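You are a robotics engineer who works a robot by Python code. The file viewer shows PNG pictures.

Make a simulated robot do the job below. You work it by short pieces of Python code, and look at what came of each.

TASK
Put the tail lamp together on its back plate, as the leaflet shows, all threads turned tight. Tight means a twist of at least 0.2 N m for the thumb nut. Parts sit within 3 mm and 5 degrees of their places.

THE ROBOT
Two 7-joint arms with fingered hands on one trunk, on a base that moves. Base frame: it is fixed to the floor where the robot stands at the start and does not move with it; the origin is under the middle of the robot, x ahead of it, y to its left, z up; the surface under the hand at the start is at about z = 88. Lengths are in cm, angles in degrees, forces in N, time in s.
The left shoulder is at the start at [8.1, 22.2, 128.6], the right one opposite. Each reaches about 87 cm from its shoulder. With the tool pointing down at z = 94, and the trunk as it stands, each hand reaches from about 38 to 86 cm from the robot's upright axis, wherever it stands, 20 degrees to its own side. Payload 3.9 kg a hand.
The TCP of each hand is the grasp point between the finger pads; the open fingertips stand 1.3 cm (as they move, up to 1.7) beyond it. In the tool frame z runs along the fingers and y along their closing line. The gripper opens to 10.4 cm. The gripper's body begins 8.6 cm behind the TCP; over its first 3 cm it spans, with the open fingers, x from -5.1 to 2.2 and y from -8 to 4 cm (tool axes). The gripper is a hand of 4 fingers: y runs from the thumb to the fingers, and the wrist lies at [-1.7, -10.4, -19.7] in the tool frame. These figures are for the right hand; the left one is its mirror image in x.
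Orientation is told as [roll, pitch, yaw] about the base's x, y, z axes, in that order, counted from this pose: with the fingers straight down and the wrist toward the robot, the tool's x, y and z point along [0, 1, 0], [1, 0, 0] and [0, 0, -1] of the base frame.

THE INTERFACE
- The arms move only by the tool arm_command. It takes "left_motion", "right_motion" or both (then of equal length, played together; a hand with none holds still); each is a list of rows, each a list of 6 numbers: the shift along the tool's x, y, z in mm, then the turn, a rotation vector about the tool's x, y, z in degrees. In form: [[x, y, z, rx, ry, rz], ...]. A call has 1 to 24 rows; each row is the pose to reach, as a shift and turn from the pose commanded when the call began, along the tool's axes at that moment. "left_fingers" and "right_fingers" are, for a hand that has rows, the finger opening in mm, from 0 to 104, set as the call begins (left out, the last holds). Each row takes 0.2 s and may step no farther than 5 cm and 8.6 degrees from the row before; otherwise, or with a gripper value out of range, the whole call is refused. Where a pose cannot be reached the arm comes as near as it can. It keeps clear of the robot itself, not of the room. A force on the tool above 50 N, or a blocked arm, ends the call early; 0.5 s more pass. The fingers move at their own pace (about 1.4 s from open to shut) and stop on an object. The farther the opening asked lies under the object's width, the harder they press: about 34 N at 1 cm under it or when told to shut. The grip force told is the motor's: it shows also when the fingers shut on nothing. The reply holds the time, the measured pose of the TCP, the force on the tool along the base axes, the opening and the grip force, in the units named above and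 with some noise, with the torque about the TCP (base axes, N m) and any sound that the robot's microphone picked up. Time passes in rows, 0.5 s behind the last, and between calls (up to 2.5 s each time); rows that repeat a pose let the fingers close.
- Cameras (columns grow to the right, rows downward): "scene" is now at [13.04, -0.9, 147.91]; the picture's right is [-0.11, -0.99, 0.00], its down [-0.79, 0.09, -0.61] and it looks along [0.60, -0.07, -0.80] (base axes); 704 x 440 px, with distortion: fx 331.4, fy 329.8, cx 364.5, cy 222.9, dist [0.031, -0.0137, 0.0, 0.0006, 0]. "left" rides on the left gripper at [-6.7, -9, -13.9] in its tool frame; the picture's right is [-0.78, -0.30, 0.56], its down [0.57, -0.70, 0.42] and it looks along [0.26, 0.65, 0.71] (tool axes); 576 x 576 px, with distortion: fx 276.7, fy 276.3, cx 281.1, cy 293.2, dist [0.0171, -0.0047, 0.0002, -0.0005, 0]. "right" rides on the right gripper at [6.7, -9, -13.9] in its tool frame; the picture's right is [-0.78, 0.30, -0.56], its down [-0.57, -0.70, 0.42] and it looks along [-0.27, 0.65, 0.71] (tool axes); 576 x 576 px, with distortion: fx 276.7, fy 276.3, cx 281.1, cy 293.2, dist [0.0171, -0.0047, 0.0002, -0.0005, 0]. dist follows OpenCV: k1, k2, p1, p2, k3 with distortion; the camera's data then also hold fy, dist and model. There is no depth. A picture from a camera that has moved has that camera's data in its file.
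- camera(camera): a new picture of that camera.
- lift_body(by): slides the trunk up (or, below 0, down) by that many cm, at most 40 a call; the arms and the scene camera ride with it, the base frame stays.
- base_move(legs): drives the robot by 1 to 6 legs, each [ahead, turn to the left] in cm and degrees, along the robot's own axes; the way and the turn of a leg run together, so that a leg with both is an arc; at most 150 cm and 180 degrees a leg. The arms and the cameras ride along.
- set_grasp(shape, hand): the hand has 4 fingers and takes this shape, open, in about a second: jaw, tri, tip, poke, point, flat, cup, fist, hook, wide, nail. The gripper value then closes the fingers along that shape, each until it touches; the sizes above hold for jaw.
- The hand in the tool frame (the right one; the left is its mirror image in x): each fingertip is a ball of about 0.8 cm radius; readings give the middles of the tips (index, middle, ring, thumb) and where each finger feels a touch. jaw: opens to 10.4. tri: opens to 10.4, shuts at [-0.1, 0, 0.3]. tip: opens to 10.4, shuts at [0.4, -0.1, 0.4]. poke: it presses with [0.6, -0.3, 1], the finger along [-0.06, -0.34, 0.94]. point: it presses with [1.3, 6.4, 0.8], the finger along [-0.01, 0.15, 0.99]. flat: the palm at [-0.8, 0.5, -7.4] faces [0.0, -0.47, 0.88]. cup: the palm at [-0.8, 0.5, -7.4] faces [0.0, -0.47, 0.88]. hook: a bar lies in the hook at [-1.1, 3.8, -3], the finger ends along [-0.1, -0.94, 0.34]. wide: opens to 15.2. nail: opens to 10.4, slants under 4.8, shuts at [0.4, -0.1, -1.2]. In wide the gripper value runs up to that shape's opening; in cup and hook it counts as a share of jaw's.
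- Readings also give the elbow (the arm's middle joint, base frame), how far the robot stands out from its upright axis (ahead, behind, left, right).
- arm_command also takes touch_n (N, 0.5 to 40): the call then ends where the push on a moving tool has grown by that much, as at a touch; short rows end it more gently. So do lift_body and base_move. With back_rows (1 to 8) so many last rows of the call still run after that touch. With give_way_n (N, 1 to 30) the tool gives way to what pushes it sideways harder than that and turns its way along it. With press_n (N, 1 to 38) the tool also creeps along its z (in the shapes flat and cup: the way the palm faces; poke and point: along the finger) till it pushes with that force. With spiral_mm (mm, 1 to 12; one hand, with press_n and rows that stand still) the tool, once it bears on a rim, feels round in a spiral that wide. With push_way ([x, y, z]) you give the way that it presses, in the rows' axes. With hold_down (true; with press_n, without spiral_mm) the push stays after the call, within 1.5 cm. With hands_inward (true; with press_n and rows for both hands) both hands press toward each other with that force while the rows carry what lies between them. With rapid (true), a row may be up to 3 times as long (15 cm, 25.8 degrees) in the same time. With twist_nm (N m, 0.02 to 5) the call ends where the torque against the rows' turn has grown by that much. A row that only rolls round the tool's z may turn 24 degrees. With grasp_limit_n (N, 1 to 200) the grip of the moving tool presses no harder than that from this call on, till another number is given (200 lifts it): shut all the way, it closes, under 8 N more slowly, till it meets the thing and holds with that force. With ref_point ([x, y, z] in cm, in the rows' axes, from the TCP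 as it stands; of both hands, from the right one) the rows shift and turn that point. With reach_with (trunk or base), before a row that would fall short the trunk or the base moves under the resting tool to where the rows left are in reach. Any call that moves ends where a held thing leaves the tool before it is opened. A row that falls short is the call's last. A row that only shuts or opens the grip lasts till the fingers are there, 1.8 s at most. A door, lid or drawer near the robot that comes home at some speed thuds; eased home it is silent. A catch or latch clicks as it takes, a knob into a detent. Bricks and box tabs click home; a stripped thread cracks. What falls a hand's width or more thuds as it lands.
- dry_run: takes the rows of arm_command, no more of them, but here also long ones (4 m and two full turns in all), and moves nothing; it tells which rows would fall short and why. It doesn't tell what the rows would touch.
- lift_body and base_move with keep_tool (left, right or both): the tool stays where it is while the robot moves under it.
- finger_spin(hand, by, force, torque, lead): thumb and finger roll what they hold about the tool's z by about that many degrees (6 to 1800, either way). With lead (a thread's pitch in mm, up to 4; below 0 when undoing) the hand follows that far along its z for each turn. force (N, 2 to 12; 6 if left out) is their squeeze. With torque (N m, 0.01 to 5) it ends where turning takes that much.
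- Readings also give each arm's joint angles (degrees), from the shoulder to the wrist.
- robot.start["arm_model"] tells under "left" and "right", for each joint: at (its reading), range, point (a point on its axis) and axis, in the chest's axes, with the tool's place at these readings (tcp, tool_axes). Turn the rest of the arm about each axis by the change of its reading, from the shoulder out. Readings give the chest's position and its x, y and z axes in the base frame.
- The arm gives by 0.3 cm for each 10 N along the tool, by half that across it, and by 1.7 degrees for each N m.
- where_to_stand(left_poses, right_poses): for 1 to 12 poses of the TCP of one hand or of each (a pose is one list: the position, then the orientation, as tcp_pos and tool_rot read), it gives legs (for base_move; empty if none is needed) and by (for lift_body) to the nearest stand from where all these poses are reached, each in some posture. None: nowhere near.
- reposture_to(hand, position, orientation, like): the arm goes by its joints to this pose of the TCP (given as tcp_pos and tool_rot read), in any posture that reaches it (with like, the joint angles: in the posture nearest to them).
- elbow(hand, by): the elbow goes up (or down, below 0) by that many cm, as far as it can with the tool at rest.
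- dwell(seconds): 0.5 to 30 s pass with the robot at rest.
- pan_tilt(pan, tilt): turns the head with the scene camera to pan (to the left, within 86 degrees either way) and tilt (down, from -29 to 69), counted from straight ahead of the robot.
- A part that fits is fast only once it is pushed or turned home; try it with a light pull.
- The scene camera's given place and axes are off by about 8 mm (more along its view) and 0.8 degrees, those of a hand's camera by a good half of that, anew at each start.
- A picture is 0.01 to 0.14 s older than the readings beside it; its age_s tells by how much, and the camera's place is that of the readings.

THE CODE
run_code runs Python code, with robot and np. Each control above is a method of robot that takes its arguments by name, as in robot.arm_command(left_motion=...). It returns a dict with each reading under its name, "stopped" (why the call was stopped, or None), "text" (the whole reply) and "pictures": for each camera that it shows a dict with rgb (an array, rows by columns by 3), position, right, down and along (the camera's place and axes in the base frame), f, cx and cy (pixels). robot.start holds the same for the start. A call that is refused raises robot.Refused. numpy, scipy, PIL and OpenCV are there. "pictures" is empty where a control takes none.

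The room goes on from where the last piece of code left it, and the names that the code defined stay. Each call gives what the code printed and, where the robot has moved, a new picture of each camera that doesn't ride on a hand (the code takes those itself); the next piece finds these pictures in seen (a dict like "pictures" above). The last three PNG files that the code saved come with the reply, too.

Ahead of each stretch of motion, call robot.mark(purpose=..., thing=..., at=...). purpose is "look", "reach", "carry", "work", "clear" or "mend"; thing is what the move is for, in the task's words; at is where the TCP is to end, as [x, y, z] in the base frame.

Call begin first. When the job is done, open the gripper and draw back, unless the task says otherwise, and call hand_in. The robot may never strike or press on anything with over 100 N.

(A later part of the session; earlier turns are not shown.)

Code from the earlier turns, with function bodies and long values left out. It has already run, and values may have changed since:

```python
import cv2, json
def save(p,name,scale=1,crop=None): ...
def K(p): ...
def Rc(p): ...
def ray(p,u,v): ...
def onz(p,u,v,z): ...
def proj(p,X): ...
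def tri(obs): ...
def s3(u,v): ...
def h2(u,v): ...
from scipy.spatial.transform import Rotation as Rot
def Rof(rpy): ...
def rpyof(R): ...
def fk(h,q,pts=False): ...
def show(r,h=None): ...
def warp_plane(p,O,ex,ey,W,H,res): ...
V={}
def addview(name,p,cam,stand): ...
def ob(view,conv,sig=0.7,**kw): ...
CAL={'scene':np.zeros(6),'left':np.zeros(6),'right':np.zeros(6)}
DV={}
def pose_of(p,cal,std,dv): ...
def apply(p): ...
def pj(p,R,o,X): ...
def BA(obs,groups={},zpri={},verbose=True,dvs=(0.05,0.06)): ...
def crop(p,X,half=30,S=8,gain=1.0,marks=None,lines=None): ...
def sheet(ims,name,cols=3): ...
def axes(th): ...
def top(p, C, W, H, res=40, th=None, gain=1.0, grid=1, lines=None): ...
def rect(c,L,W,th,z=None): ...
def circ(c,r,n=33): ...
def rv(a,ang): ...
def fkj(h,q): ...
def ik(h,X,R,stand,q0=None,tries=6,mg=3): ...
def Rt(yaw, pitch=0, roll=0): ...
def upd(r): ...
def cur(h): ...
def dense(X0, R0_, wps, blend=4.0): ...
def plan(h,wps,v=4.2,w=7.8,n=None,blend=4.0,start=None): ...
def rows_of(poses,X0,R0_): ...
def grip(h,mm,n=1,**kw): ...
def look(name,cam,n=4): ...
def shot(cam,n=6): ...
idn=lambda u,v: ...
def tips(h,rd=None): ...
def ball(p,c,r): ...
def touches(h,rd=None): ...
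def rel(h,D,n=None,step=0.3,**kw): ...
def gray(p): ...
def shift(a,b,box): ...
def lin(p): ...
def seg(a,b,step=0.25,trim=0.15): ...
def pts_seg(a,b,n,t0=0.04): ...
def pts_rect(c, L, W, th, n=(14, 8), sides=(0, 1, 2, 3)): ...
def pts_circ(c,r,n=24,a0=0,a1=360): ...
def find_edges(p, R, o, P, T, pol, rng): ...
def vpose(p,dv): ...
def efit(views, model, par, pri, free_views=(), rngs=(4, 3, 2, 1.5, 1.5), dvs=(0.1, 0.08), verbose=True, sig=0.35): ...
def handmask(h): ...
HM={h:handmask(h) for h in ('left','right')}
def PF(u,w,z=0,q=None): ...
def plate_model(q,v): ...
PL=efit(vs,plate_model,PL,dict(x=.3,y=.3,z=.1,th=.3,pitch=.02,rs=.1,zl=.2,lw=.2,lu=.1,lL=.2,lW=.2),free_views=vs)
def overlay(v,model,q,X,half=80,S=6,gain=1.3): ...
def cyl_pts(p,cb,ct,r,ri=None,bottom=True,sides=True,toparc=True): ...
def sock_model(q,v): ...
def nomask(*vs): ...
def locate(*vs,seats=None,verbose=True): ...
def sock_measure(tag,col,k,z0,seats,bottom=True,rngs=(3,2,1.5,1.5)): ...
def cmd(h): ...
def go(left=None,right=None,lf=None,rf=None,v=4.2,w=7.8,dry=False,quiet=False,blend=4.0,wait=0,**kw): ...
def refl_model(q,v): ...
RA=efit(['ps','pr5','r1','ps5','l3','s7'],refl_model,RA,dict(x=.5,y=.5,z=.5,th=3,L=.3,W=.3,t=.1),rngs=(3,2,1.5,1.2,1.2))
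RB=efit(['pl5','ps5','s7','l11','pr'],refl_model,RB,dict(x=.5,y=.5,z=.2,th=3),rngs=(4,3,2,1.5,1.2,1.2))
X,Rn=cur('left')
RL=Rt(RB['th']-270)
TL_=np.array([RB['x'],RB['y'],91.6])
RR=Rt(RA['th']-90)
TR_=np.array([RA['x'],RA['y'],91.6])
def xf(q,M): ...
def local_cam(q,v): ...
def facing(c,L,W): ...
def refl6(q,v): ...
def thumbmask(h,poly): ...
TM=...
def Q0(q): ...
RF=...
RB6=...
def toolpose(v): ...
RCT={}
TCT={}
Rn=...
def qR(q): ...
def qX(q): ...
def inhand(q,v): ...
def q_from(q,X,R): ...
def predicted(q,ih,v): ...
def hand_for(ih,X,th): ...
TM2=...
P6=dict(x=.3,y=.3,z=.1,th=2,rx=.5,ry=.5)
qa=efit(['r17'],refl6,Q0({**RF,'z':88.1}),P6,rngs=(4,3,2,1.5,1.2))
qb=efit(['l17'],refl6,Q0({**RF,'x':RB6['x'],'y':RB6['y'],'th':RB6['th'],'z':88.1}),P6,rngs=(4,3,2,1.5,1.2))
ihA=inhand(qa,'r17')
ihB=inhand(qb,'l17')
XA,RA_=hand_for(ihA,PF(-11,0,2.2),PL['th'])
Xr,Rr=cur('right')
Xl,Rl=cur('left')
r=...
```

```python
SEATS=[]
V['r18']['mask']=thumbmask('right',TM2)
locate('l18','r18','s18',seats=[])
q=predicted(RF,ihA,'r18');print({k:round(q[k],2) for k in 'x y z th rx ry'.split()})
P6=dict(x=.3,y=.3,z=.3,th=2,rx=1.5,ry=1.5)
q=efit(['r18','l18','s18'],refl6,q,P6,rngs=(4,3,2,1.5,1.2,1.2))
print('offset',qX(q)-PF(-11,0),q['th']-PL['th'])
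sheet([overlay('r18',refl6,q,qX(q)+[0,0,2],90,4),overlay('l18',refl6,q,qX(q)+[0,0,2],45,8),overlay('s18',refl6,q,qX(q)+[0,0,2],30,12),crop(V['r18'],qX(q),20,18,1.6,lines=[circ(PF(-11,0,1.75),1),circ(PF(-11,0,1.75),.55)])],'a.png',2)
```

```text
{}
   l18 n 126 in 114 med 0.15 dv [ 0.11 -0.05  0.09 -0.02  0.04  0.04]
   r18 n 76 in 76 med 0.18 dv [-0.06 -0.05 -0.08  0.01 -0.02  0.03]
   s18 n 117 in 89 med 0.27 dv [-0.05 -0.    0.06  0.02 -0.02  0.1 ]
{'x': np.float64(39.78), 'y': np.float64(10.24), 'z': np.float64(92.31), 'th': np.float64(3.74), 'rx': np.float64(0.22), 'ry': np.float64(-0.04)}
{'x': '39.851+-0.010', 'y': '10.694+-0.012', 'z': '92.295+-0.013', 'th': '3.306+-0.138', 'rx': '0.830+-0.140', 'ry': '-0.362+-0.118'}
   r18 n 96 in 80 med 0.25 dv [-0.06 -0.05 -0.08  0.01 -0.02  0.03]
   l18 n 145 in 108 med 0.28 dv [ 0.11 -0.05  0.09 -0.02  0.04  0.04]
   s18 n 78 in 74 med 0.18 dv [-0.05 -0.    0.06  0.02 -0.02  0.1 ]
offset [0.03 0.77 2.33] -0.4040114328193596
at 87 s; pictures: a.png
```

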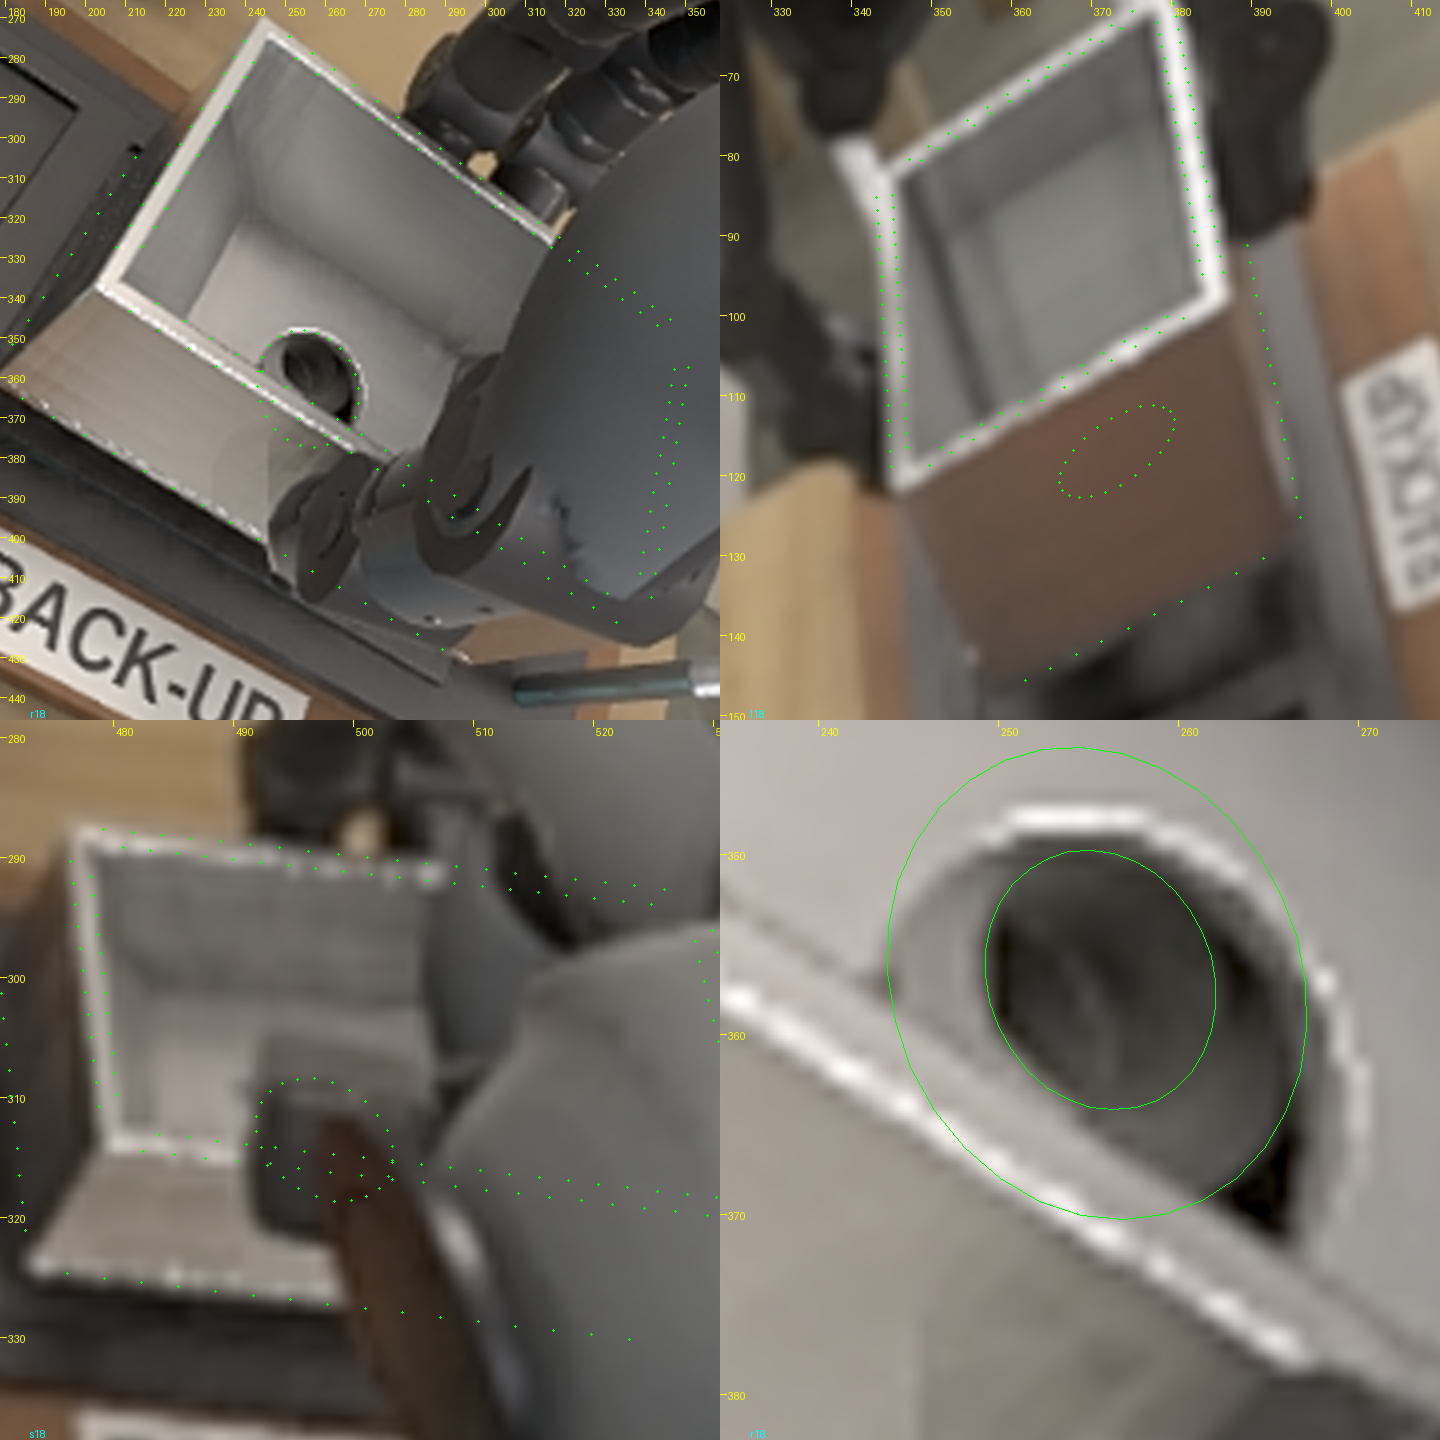

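```python
def correct(h,v,q,Xd,thd,down=0,step=0.25,level=1.0,pre=1,**kw):
    # move the held part from its measured pose q to Xd (level, yaw thd), then straight down
    X,R=toolpose(v);Rq=qR(q);dR=rv([0,0,1],np.radians(thd))@Rq.T;w_=Rot.from_matrix(dR).as_rotvec()*[level,level,1];rows=[]
    D=np.array(Xd)-qX(q);n=max(pre,int(np.ceil(np.linalg.norm(D)/max(step,.35))),int(np.ceil(np.degrees(np.linalg.norm(w_))/2)))
    def row(s,dz):
        Rs=Rot.from_rotvec(w_*s).as_matrix();Xn=qX(q)+D*s+[0,0,-dz]+Rs@(X-qX(q))
        return np.r_[10*R.T@(Xn-X),np.degrees(R.T@w_*s)].round(3).tolist()
    rows=[row((i+1)/n,0) for i in range(n)];m=int(np.ceil(down/step));rows+=[row(1,down*(i+1)/m) for i in range(m)]
    r=upd(robot.arm_command(**{h+'_motion':rows},**kw));show(r,h);return r
def part_measure(tag,h,model,q,ih,target,others,mask=TM2,pri=None,rngs=(2.5,2,1.5,1.2,1.2),zc=2,halves=None):
    v=h[0]+tag;look(v,h);V[v]['mask']=thumbmask(h,mask);vs=[v]
    for c in others: look(c[0]+tag,c);vs.append(c[0]+tag)
    for c in others:
        if c!='scene': V[c[0]+tag]['mask']=HM[c]
    locate(*vs,seats=[]);q=predicted(q,ih,v)
    q=efit(vs,model,q,pri or dict(x=.2,y=.2,z=.2,th=1,rx=.7,ry=.7),rngs=rngs)
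    print('offset',qX(q)-target,'yaw %.2f'%((q['th']-PL['th']+90)%180-90),'rx %.2f ry %.2f'%(q['rx'],q['ry']))
    hs=halves or (90,45,30)
    sheet([overlay(w,model,q,qX(q)+[0,0,zc],hf,720//(2*hf)) for w,hf in zip(vs,hs)],'a.png',2)
    return q,inhand(q,v),v
ihA=inhand(q,'r18');print(ihA[0])
r=correct('right','r18',q,PF(-11,0,2.1),PL['th'],down=0.15)
q,ihA,v=part_measure('19','right',refl6,RF,ihA,PF(-11,0),['left','scene'])
```

```text
[ 0.14 -0.31  3.61]
{'clock': 88.1, 'stopped': None, 'robot x, y, heading': [57.64, 57.03, -85.4], 'chest position': [58.11, 56.83, 134.17]}
right pos [39.75  9.34 95.39] rot [ -0.1  -0.7 -85.6] F [ 0.5  0.1 -0.9] T [ 0.03 -0.01 -0.01] gap 4.64 grip 11.4 q [-14.8  13.4 -17.3 125.6  -2.9 -71.8  18.7]
  > left_touch: [[-0.87, 2.5, 0.37], [1.16, 2.58, 0.44], -, [0.0, -2.9, 0.33]]
  > right_touch: [[0.86, 2.29, 0.4], [-1.07, 2.26, 0.34], -, [0.04, -3.08, 0.34]]
  > right joints allow a turn about the tool's z of: [50.0, -240.0]
  > stops so far: 1
{}
   r19 n 71 in 66 med 0.16 dv [ 0.07 -0.03 -0.03  0.02  0.   -0.  ]
   l19 n 126 in 114 med 0.16 dv [ 0.11 -0.06  0.08 -0.01  0.04  0.04]
   s19 n 117 in 89 med 0.25 dv [-0.06 -0.    0.05  0.01 -0.02  0.1 ]
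{'x': '39.734+-0.010', 'y': '9.735+-0.012', 'z': '91.926+-0.013', 'th': '3.669+-0.132', 'rx': '-0.580+-0.136', 'ry': '-0.028+-0.119'}
   r19 n 96 in 80 med 0.18 dv [ 0.07 -0.03 -0.03  0.02  0.   -0.  ]
   l19 n 150 in 119 med 0.30 dv [ 0.11 -0.06  0.08 -0.01  0.04  0.04]
   s19 n 77 in 66 med 0.18 dv [-0.06 -0.    0.05  0.01 -0.02  0.1 ]
offset [-0.08 -0.19  1.96] yaw -0.04 rx -0.58 ry -0.03
at 88 s; pictures: scene, a.png
```

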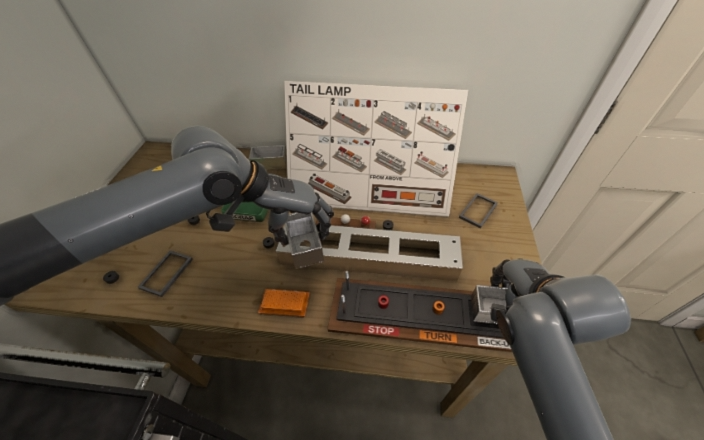

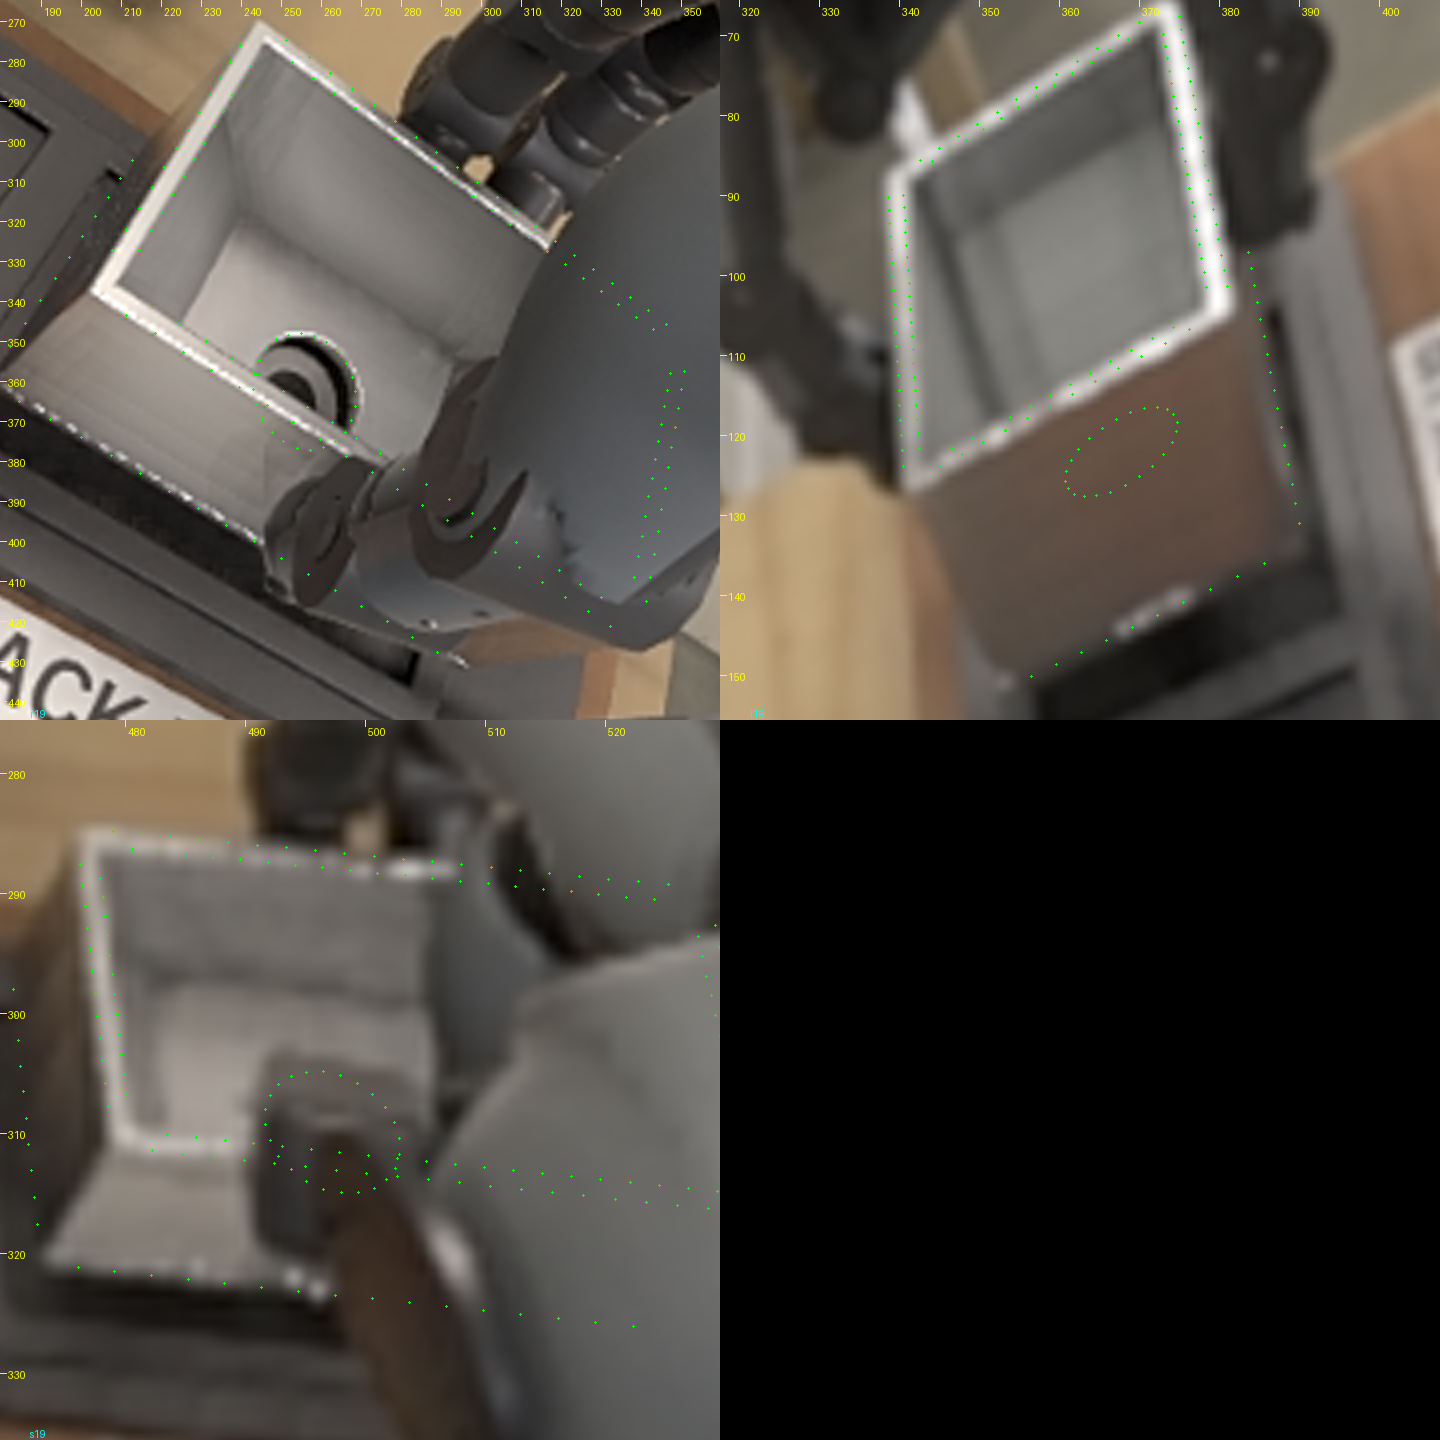

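```python
robot.mark(purpose='work',thing='reflector',at=[39.8,9.5,93.5])
r=correct('right',v,q,PF(-11,0,1.93),PL['th'],down=1.4,level=0.5,pre=2,touch_n=3)
q,ihA,v=part_measure('20','right',refl6,RF,ihA,PF(-11,0),['left','scene'])
```

```text
{'clock': 89.5, 'stopped': "stopped in row 4 (right hand): the force on the tool changed by as much as was asked; the commanded pose now lies on the row's line, as far along as the tool got", 'robot x, y, heading': [57.64, 57.03, -85.4], 'chest position': [58.13, 56.85, 134.17]}
right pos [39.78  9.56 95.25] rot [ -0.1  -0.7 -85.6] F [-0.5  0.8 -1.6] T [-0.03  0.01 -0.01] gap 4.64 grip 11.7 q [-15.1  13.3 -17.5 125.7  -3.1 -71.6  18.8]
  > left_touch: [[-0.99, 2.59, 0.31], [1.01, 2.57, 0.39], -, [0.04, -2.83, 0.32]]
  > right_touch: [[0.92, 2.31, 0.4], [-1.08, 2.28, 0.36], -, [0.02, -3.1, 0.29]]
  > right joints allow a turn about the tool's z of: [50.0, -240.0]
  > stops so far: 1
  > stopped in row 4 (right hand): the force on the tool changed by as much as was asked; the commanded pose now lies on the row's line, as far along as the tool got
{}
   r20 n 73 in 73 med 0.21 dv [ 0.02 -0.05 -0.12 -0.    0.    0.02]
   l20 n 126 in 112 med 0.17 dv [ 0.12 -0.07  0.08 -0.03  0.03  0.02]
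   s20 n 115 in 89 med 0.25 dv [-0.05 -0.    0.05  0.02 -0.02  0.11]
{'x': '39.788+-0.010', 'y': '9.897+-0.013', 'z': '91.791+-0.013', 'th': '3.788+-0.137', 'rx': '-0.392+-0.140', 'ry': '-0.014+-0.120'}
   r20 n 98 in 83 med 0.20 dv [ 0.02 -0.05 -0.12 -0.    0.    0.02]
   l20 n 146 in 107 med 0.33 dv [ 0.12 -0.07  0.08 -0.03  0.03  0.02]
   s20 n 74 in 66 med 0.18 dv [-0.05 -0.    0.05  0.02 -0.02  0.11]
offset [-0.03 -0.03  1.82] yaw 0.08 rx -0.39 ry -0.01
at 89 s; pictures: scene, a.png
```

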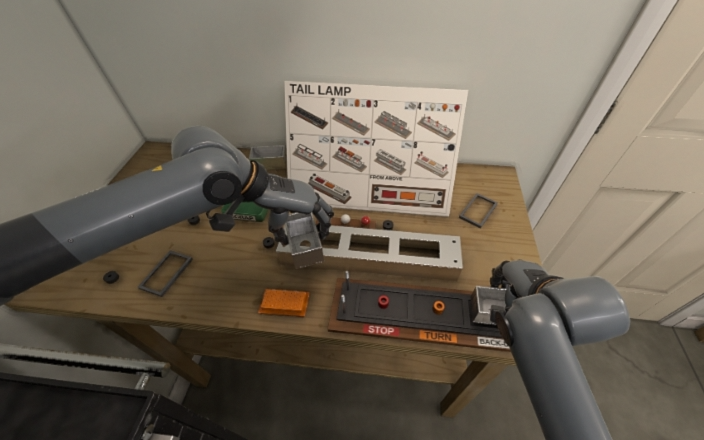

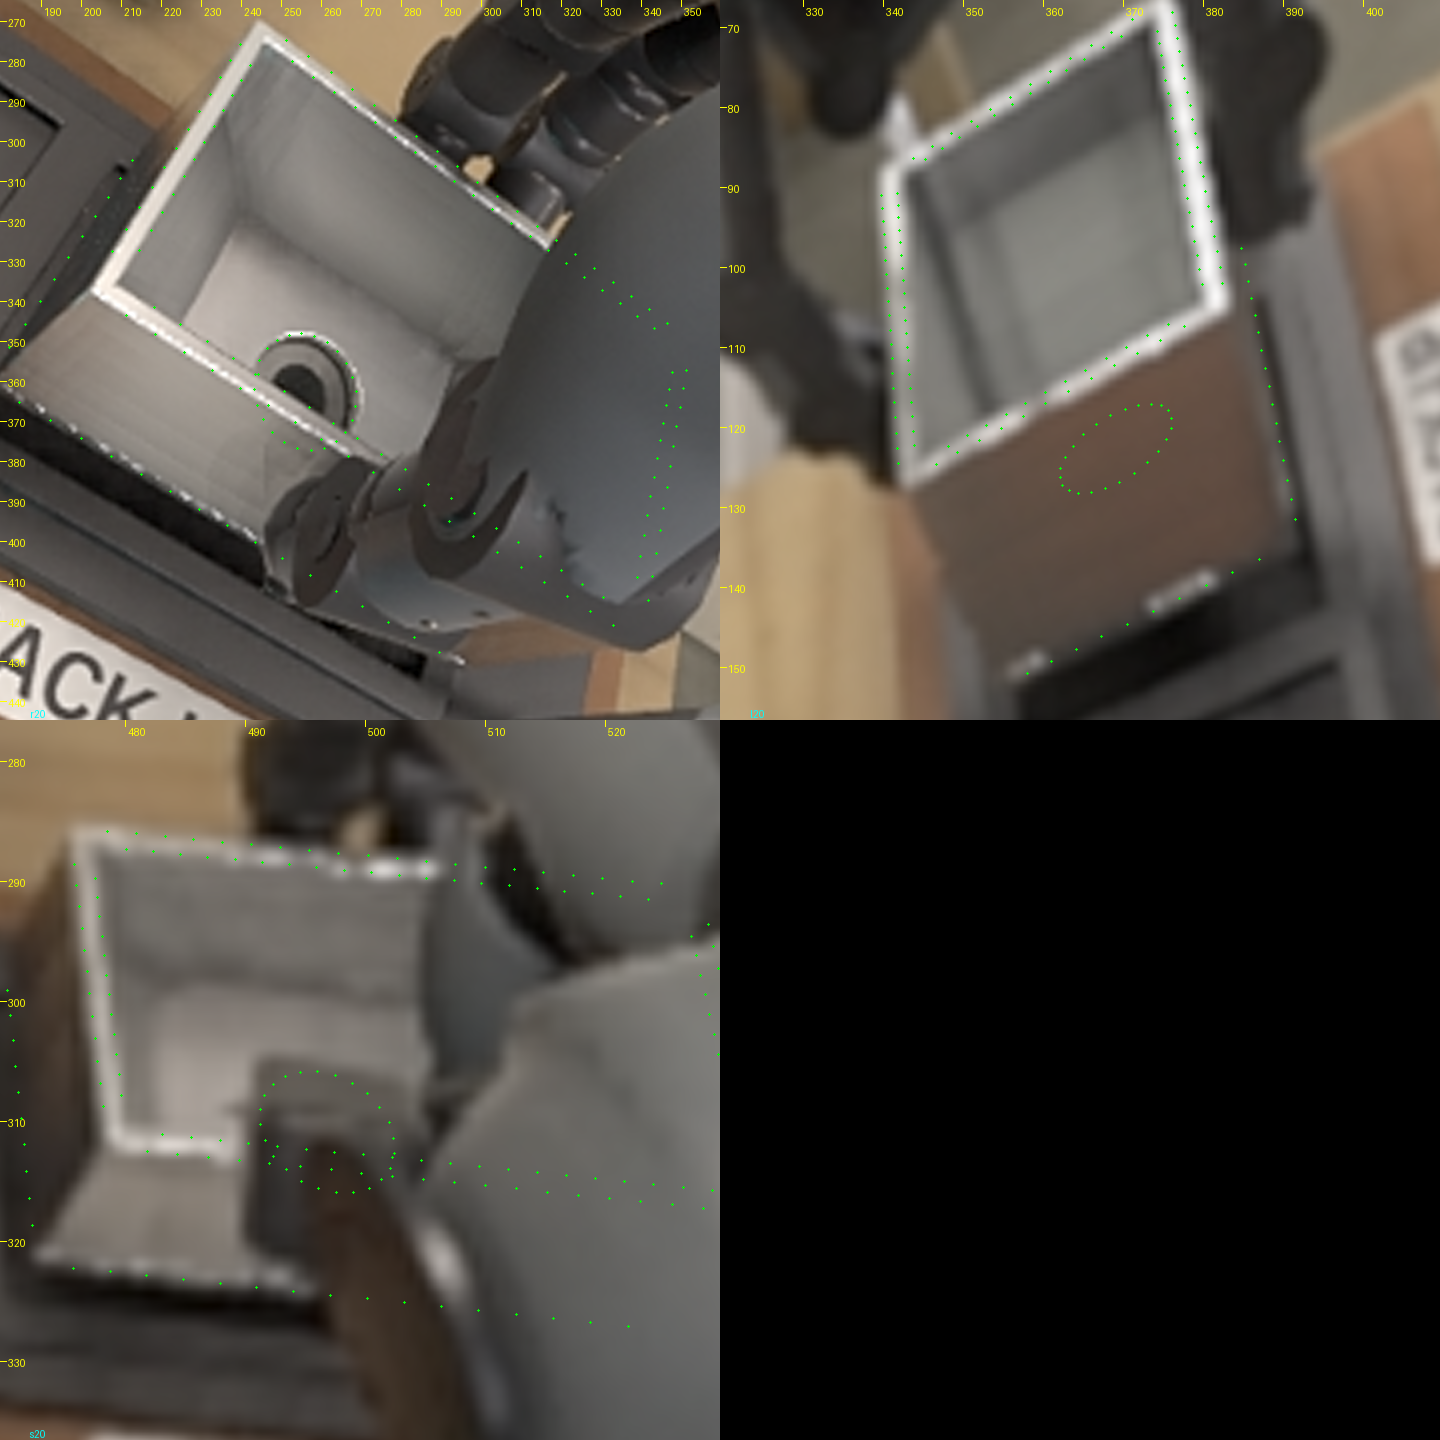

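```python
look('r20','right',12);V['r20']['mask']=thumbmask('right',TM2);locate('r20',seats=[])
c=PF(-11,0,1.8)
sheet([top(V[v],c,4,4,170,th=0,grid=.5,gain=1.3,lines=[circ(c,1.0),circ(c,.55)]) for v in ('r18','r19','r20')],'a.png',3)
```

```text
{}
   r20 n 73 in 73 med 0.21 dv [ 0.02 -0.05 -0.12 -0.    0.    0.02]
at 89 s; pictures: none, as the robot has not moved
```

View /workdir/runs/start0/a.png

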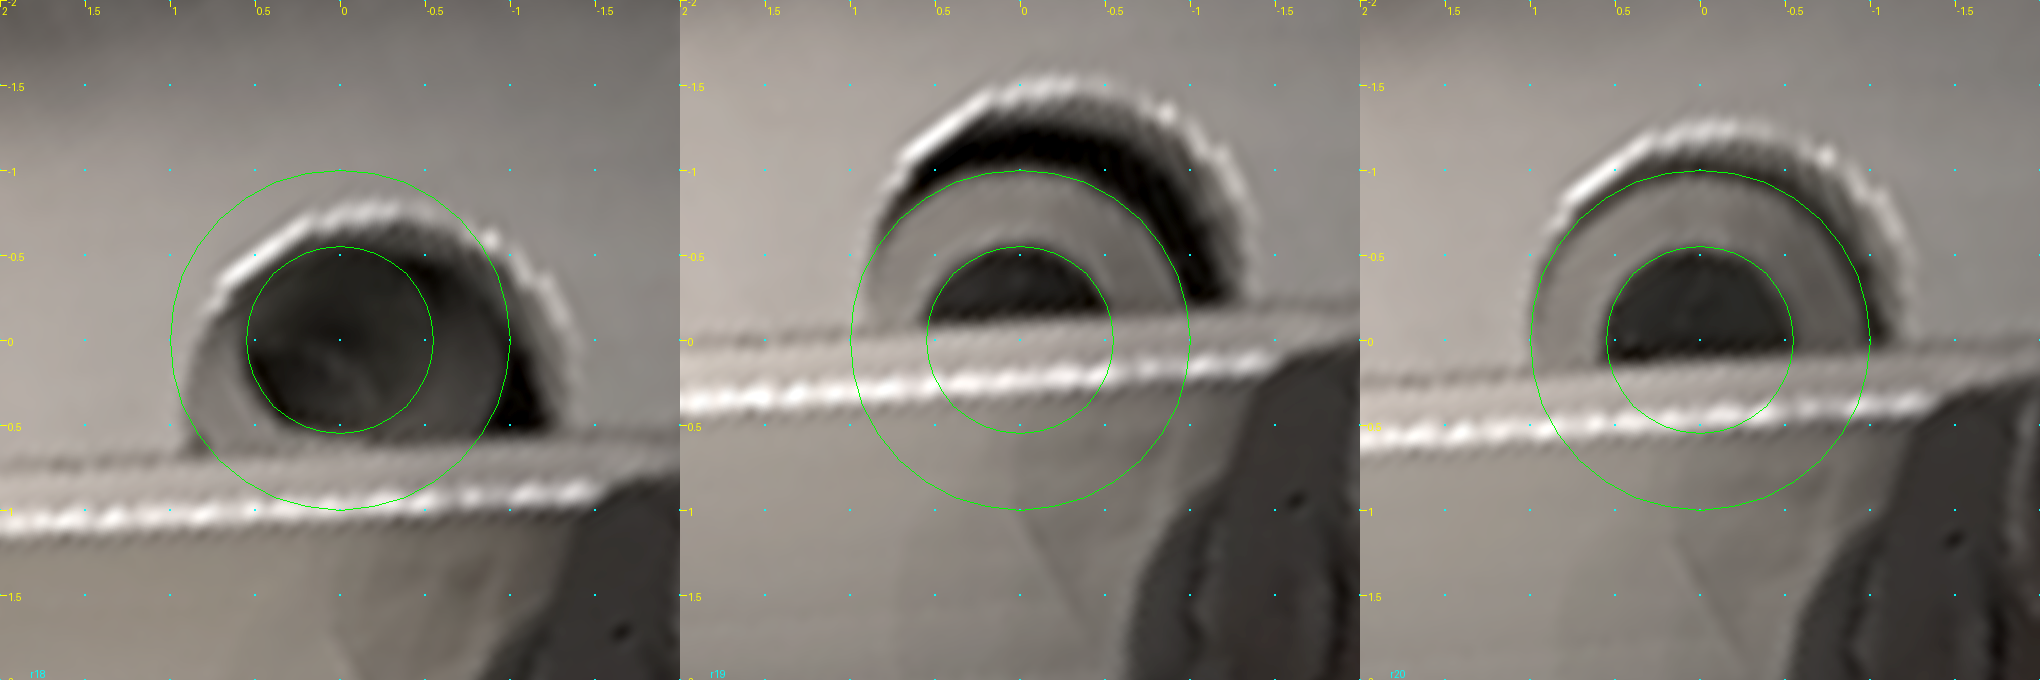

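```python
r=rel('right',[[0.07,0.0,0.03],[0.07,0,0],[0.07,0,-1.3]],step=0.2,touch_n=3)
q,ihA,v=part_measure('21','right',refl6,RF,ihA,PF(-11,0),['left','scene'])
```

```text
{'clock': 91.6, 'stopped': None, 'robot x, y, heading': [57.64, 57.03, -85.4], 'chest position': [58.12, 56.84, 134.17]}
right pos [39.94  9.37 94.07] rot [ -0.1  -0.7 -85.6] F [-0.1 -0.1 -0.8] T [-0.05 -0.01  0.02] gap 4.62 grip 12.1 q [-15.7  13.1 -17.9 124.   -3.7 -69.3  19. ]
  > left_touch: [[-0.92, 2.51, 0.41], [1.09, 2.64, 0.44], -, [0.03, -2.89, 0.27]]
  > right_touch: [[0.82, 2.33, 0.41], [-1.1, 2.33, 0.39], -, [-0.08, -3.12, 0.34]]
  > right joints allow a turn about the tool's z of: [40.0, -240.0]
  > stops so far: 1
{}
   r21 n 73 in 68 med 0.16 dv [-0.03 -0.02 -0.1  -0.01 -0.01  0.06]
   l21 n 126 in 112 med 0.19 dv [ 0.12 -0.07  0.08 -0.02  0.04  0.03]
   s21 n 110 in 78 med 0.25 dv [-0.05 -0.01  0.05  0.02 -0.03  0.08]
{'x': '39.893+-0.012', 'y': '9.896+-0.013', 'z': '90.561+-0.013', 'th': '4.519+-0.143', 'rx': '-0.588+-0.152', 'ry': '-0.246+-0.137'}
   r21 n 89 in 76 med 0.26 dv [-0.03 -0.02 -0.1  -0.01 -0.01  0.06]
   l21 n 144 in 105 med 0.28 dv [ 0.12 -0.07  0.08 -0.02  0.04  0.03]
   s21 n 88 in 69 med 0.26 dv [-0.05 -0.01  0.05  0.02 -0.03  0.08]
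offset [ 0.08 -0.03  0.59] yaw 0.81 rx -0.59 ry -0.25
at 92 s; pictures: scene, a.png
```

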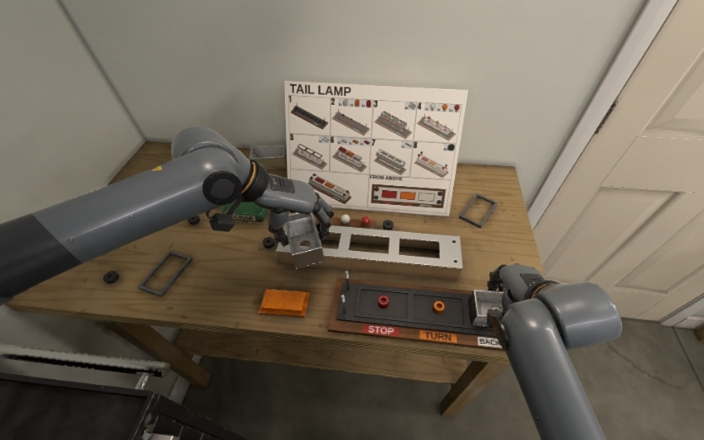

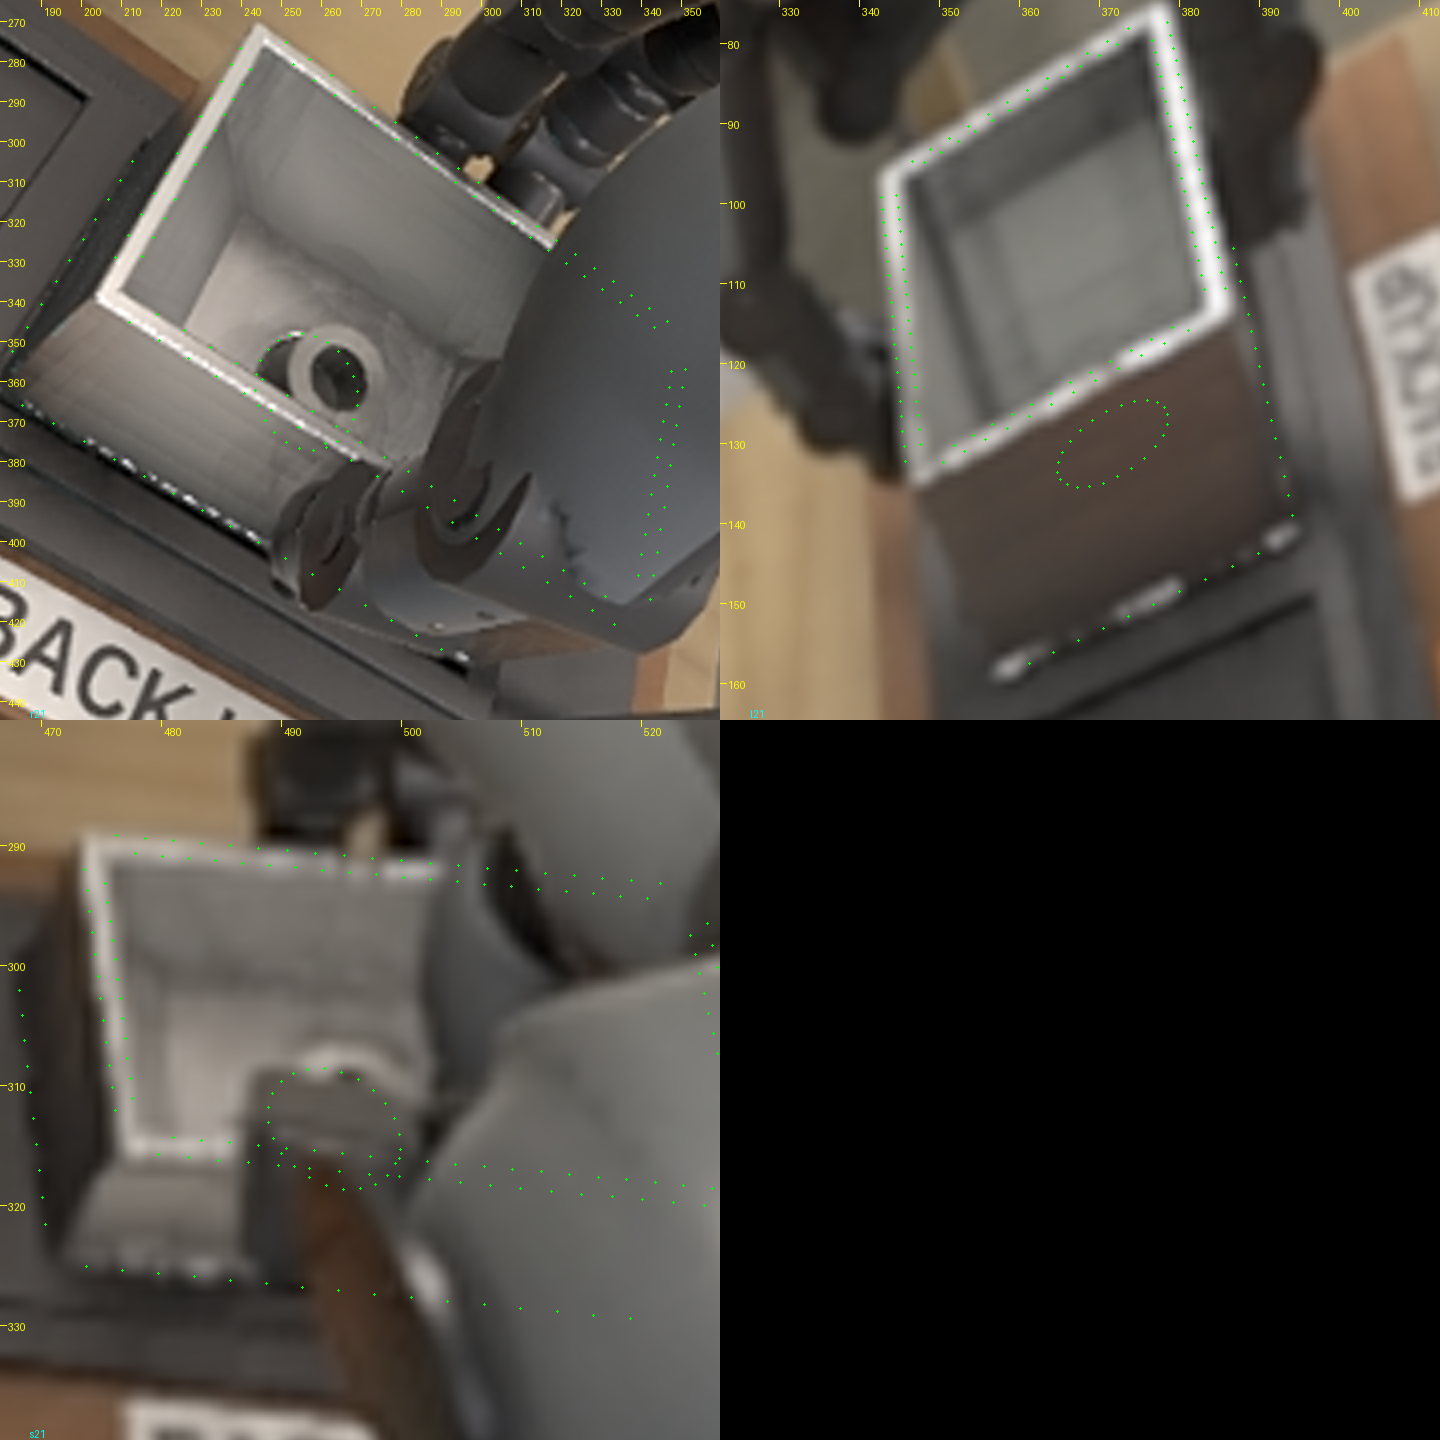

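```python
r=correct('right',v,q,PF(-11,0,0.55)+[0,0,0],PL['th']+0.3,down=1.0,level=0.0,pre=1,step=0.2,touch_n=4)
q,ihA,v=part_measure('22','right',refl6,{**RF,'bot':0},ihA,PF(-11,0),['left','scene'])
```

```text
{'clock': 93.3, 'stopped': "stopped in row 6 (right hand): the force on the tool changed by as much as was asked; the commanded pose now lies on the row's line, as far along as the tool got", 'robot x, y, heading': [57.64, 57.03, -85.4], 'chest position': [58.12, 56.85, 134.17]}
right pos [39.75  9.53 93.6 ] rot [ -0.2  -0.2 -86. ] F [-0.2 -0.1  0. ] T [-0.01  0.01  0.01] gap 4.68 grip 12.2 q [-15.5  12.9 -17.9 123.3  -4.  -69.5  19.3]
  > left_touch: [[-0.86, 2.51, 0.34], [1.1, 2.64, 0.36], -, [0.0, -2.9, 0.33]]
  > right_touch: [[0.89, 2.37, 0.37], [-1.13, 2.31, 0.39], -, [-0.03, -3.05, 0.27]]
  > right joints allow a turn about the tool's z of: [40.0, -240.0]
  > stops so far: 1
  > stopped in row 6 (right hand): the force on the tool changed by as much as was asked; the commanded pose now lies on the row's line, as far along as the tool got
{}
   r22 n 71 in 70 med 0.22 dv [ 0.02 -0.09 -0.06  0.03 -0.    0.  ]
   l22 n 126 in 113 med 0.19 dv [ 0.12 -0.07  0.08 -0.02  0.04  0.03]
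   s22 n 109 in 77 med 0.25 dv [-0.05 -0.01  0.06  0.02 -0.02  0.09]
{'x': '39.796+-0.015', 'y': '9.916+-0.020', 'z': '90.096+-0.015', 'th': '3.428+-0.157', 'rx': '-0.302+-0.206', 'ry': '-0.167+-0.159'}
   r22 n 72 in 70 med 0.22 dv [ 0.02 -0.09 -0.06  0.03 -0.    0.  ]
   l22 n 128 in 98 med 0.36 dv [ 0.12 -0.07  0.08 -0.02  0.04  0.03]
   s22 n 63 in 55 med 0.18 dv [-0.05 -0.01  0.06  0.02 -0.02  0.09]
offset [-0.02 -0.01  0.13] yaw -0.28 rx -0.30 ry -0.17
at 93 s; pictures: scene, a.png
```

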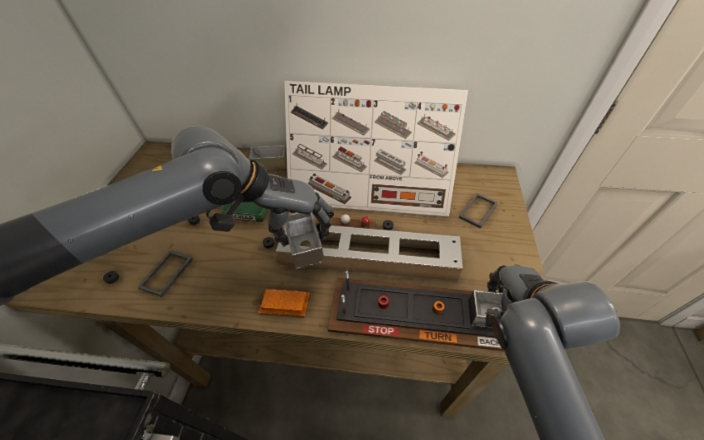

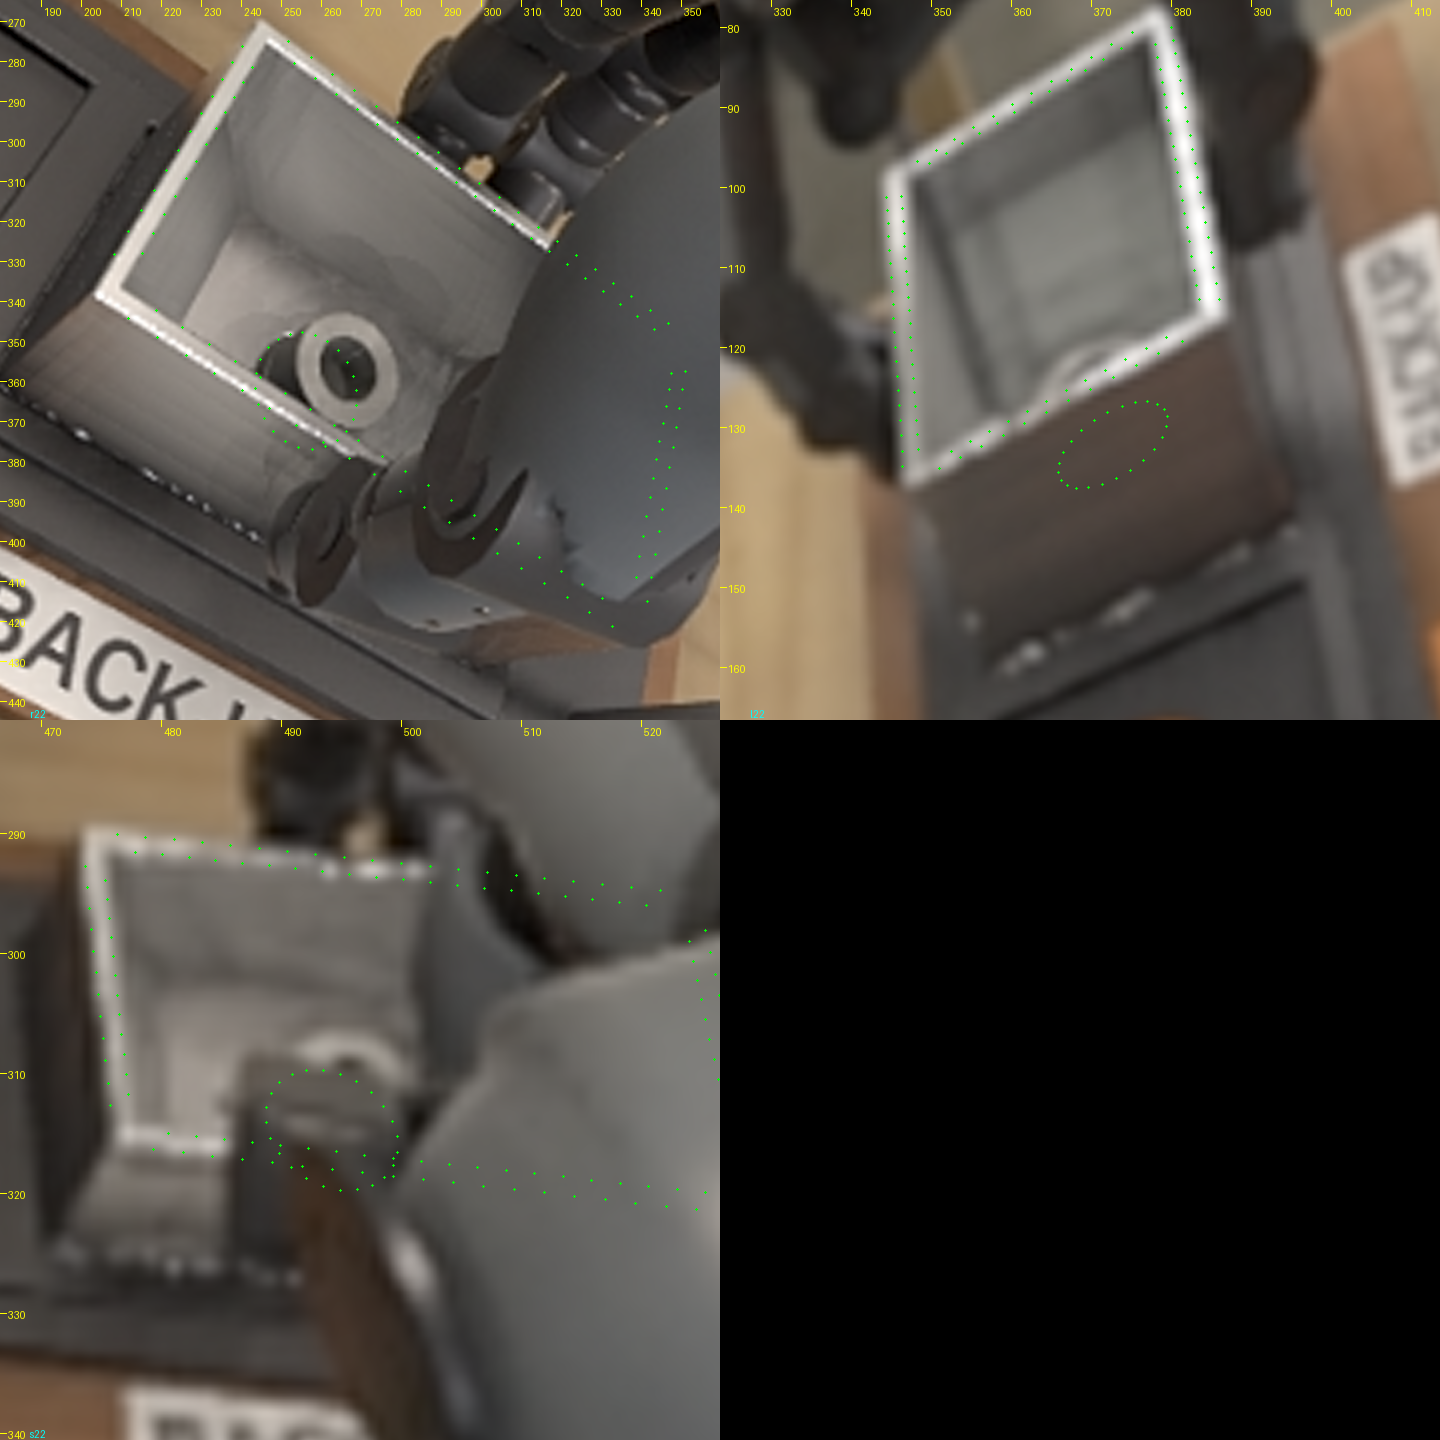

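```python
look('r22','right',10);V['r22']['mask']=thumbmask('right',TM2);locate('r22',seats=[]);print(V['r22']['position'],V['l3']['position'])
sheet([top(V['r22'],PF(-5.5,0,0),22,9,70,gain=1.8,grid=1),top(V['l3'],PF(-5.5,0,0),22,9,70,gain=1.8,grid=1)],'a.png',1)
crop(V['r22'],(225,345),70,10,1.8).save('b.png')
```

```text
{}
   r22 n 71 in 70 med 0.22 dv [ 0.02 -0.09 -0.06  0.03 -0.    0.  ]
[ 45.82  19.36 107.6 ] [ 36.23  21.32 107.96]
at 93 s; pictures: a.png, b.png
```

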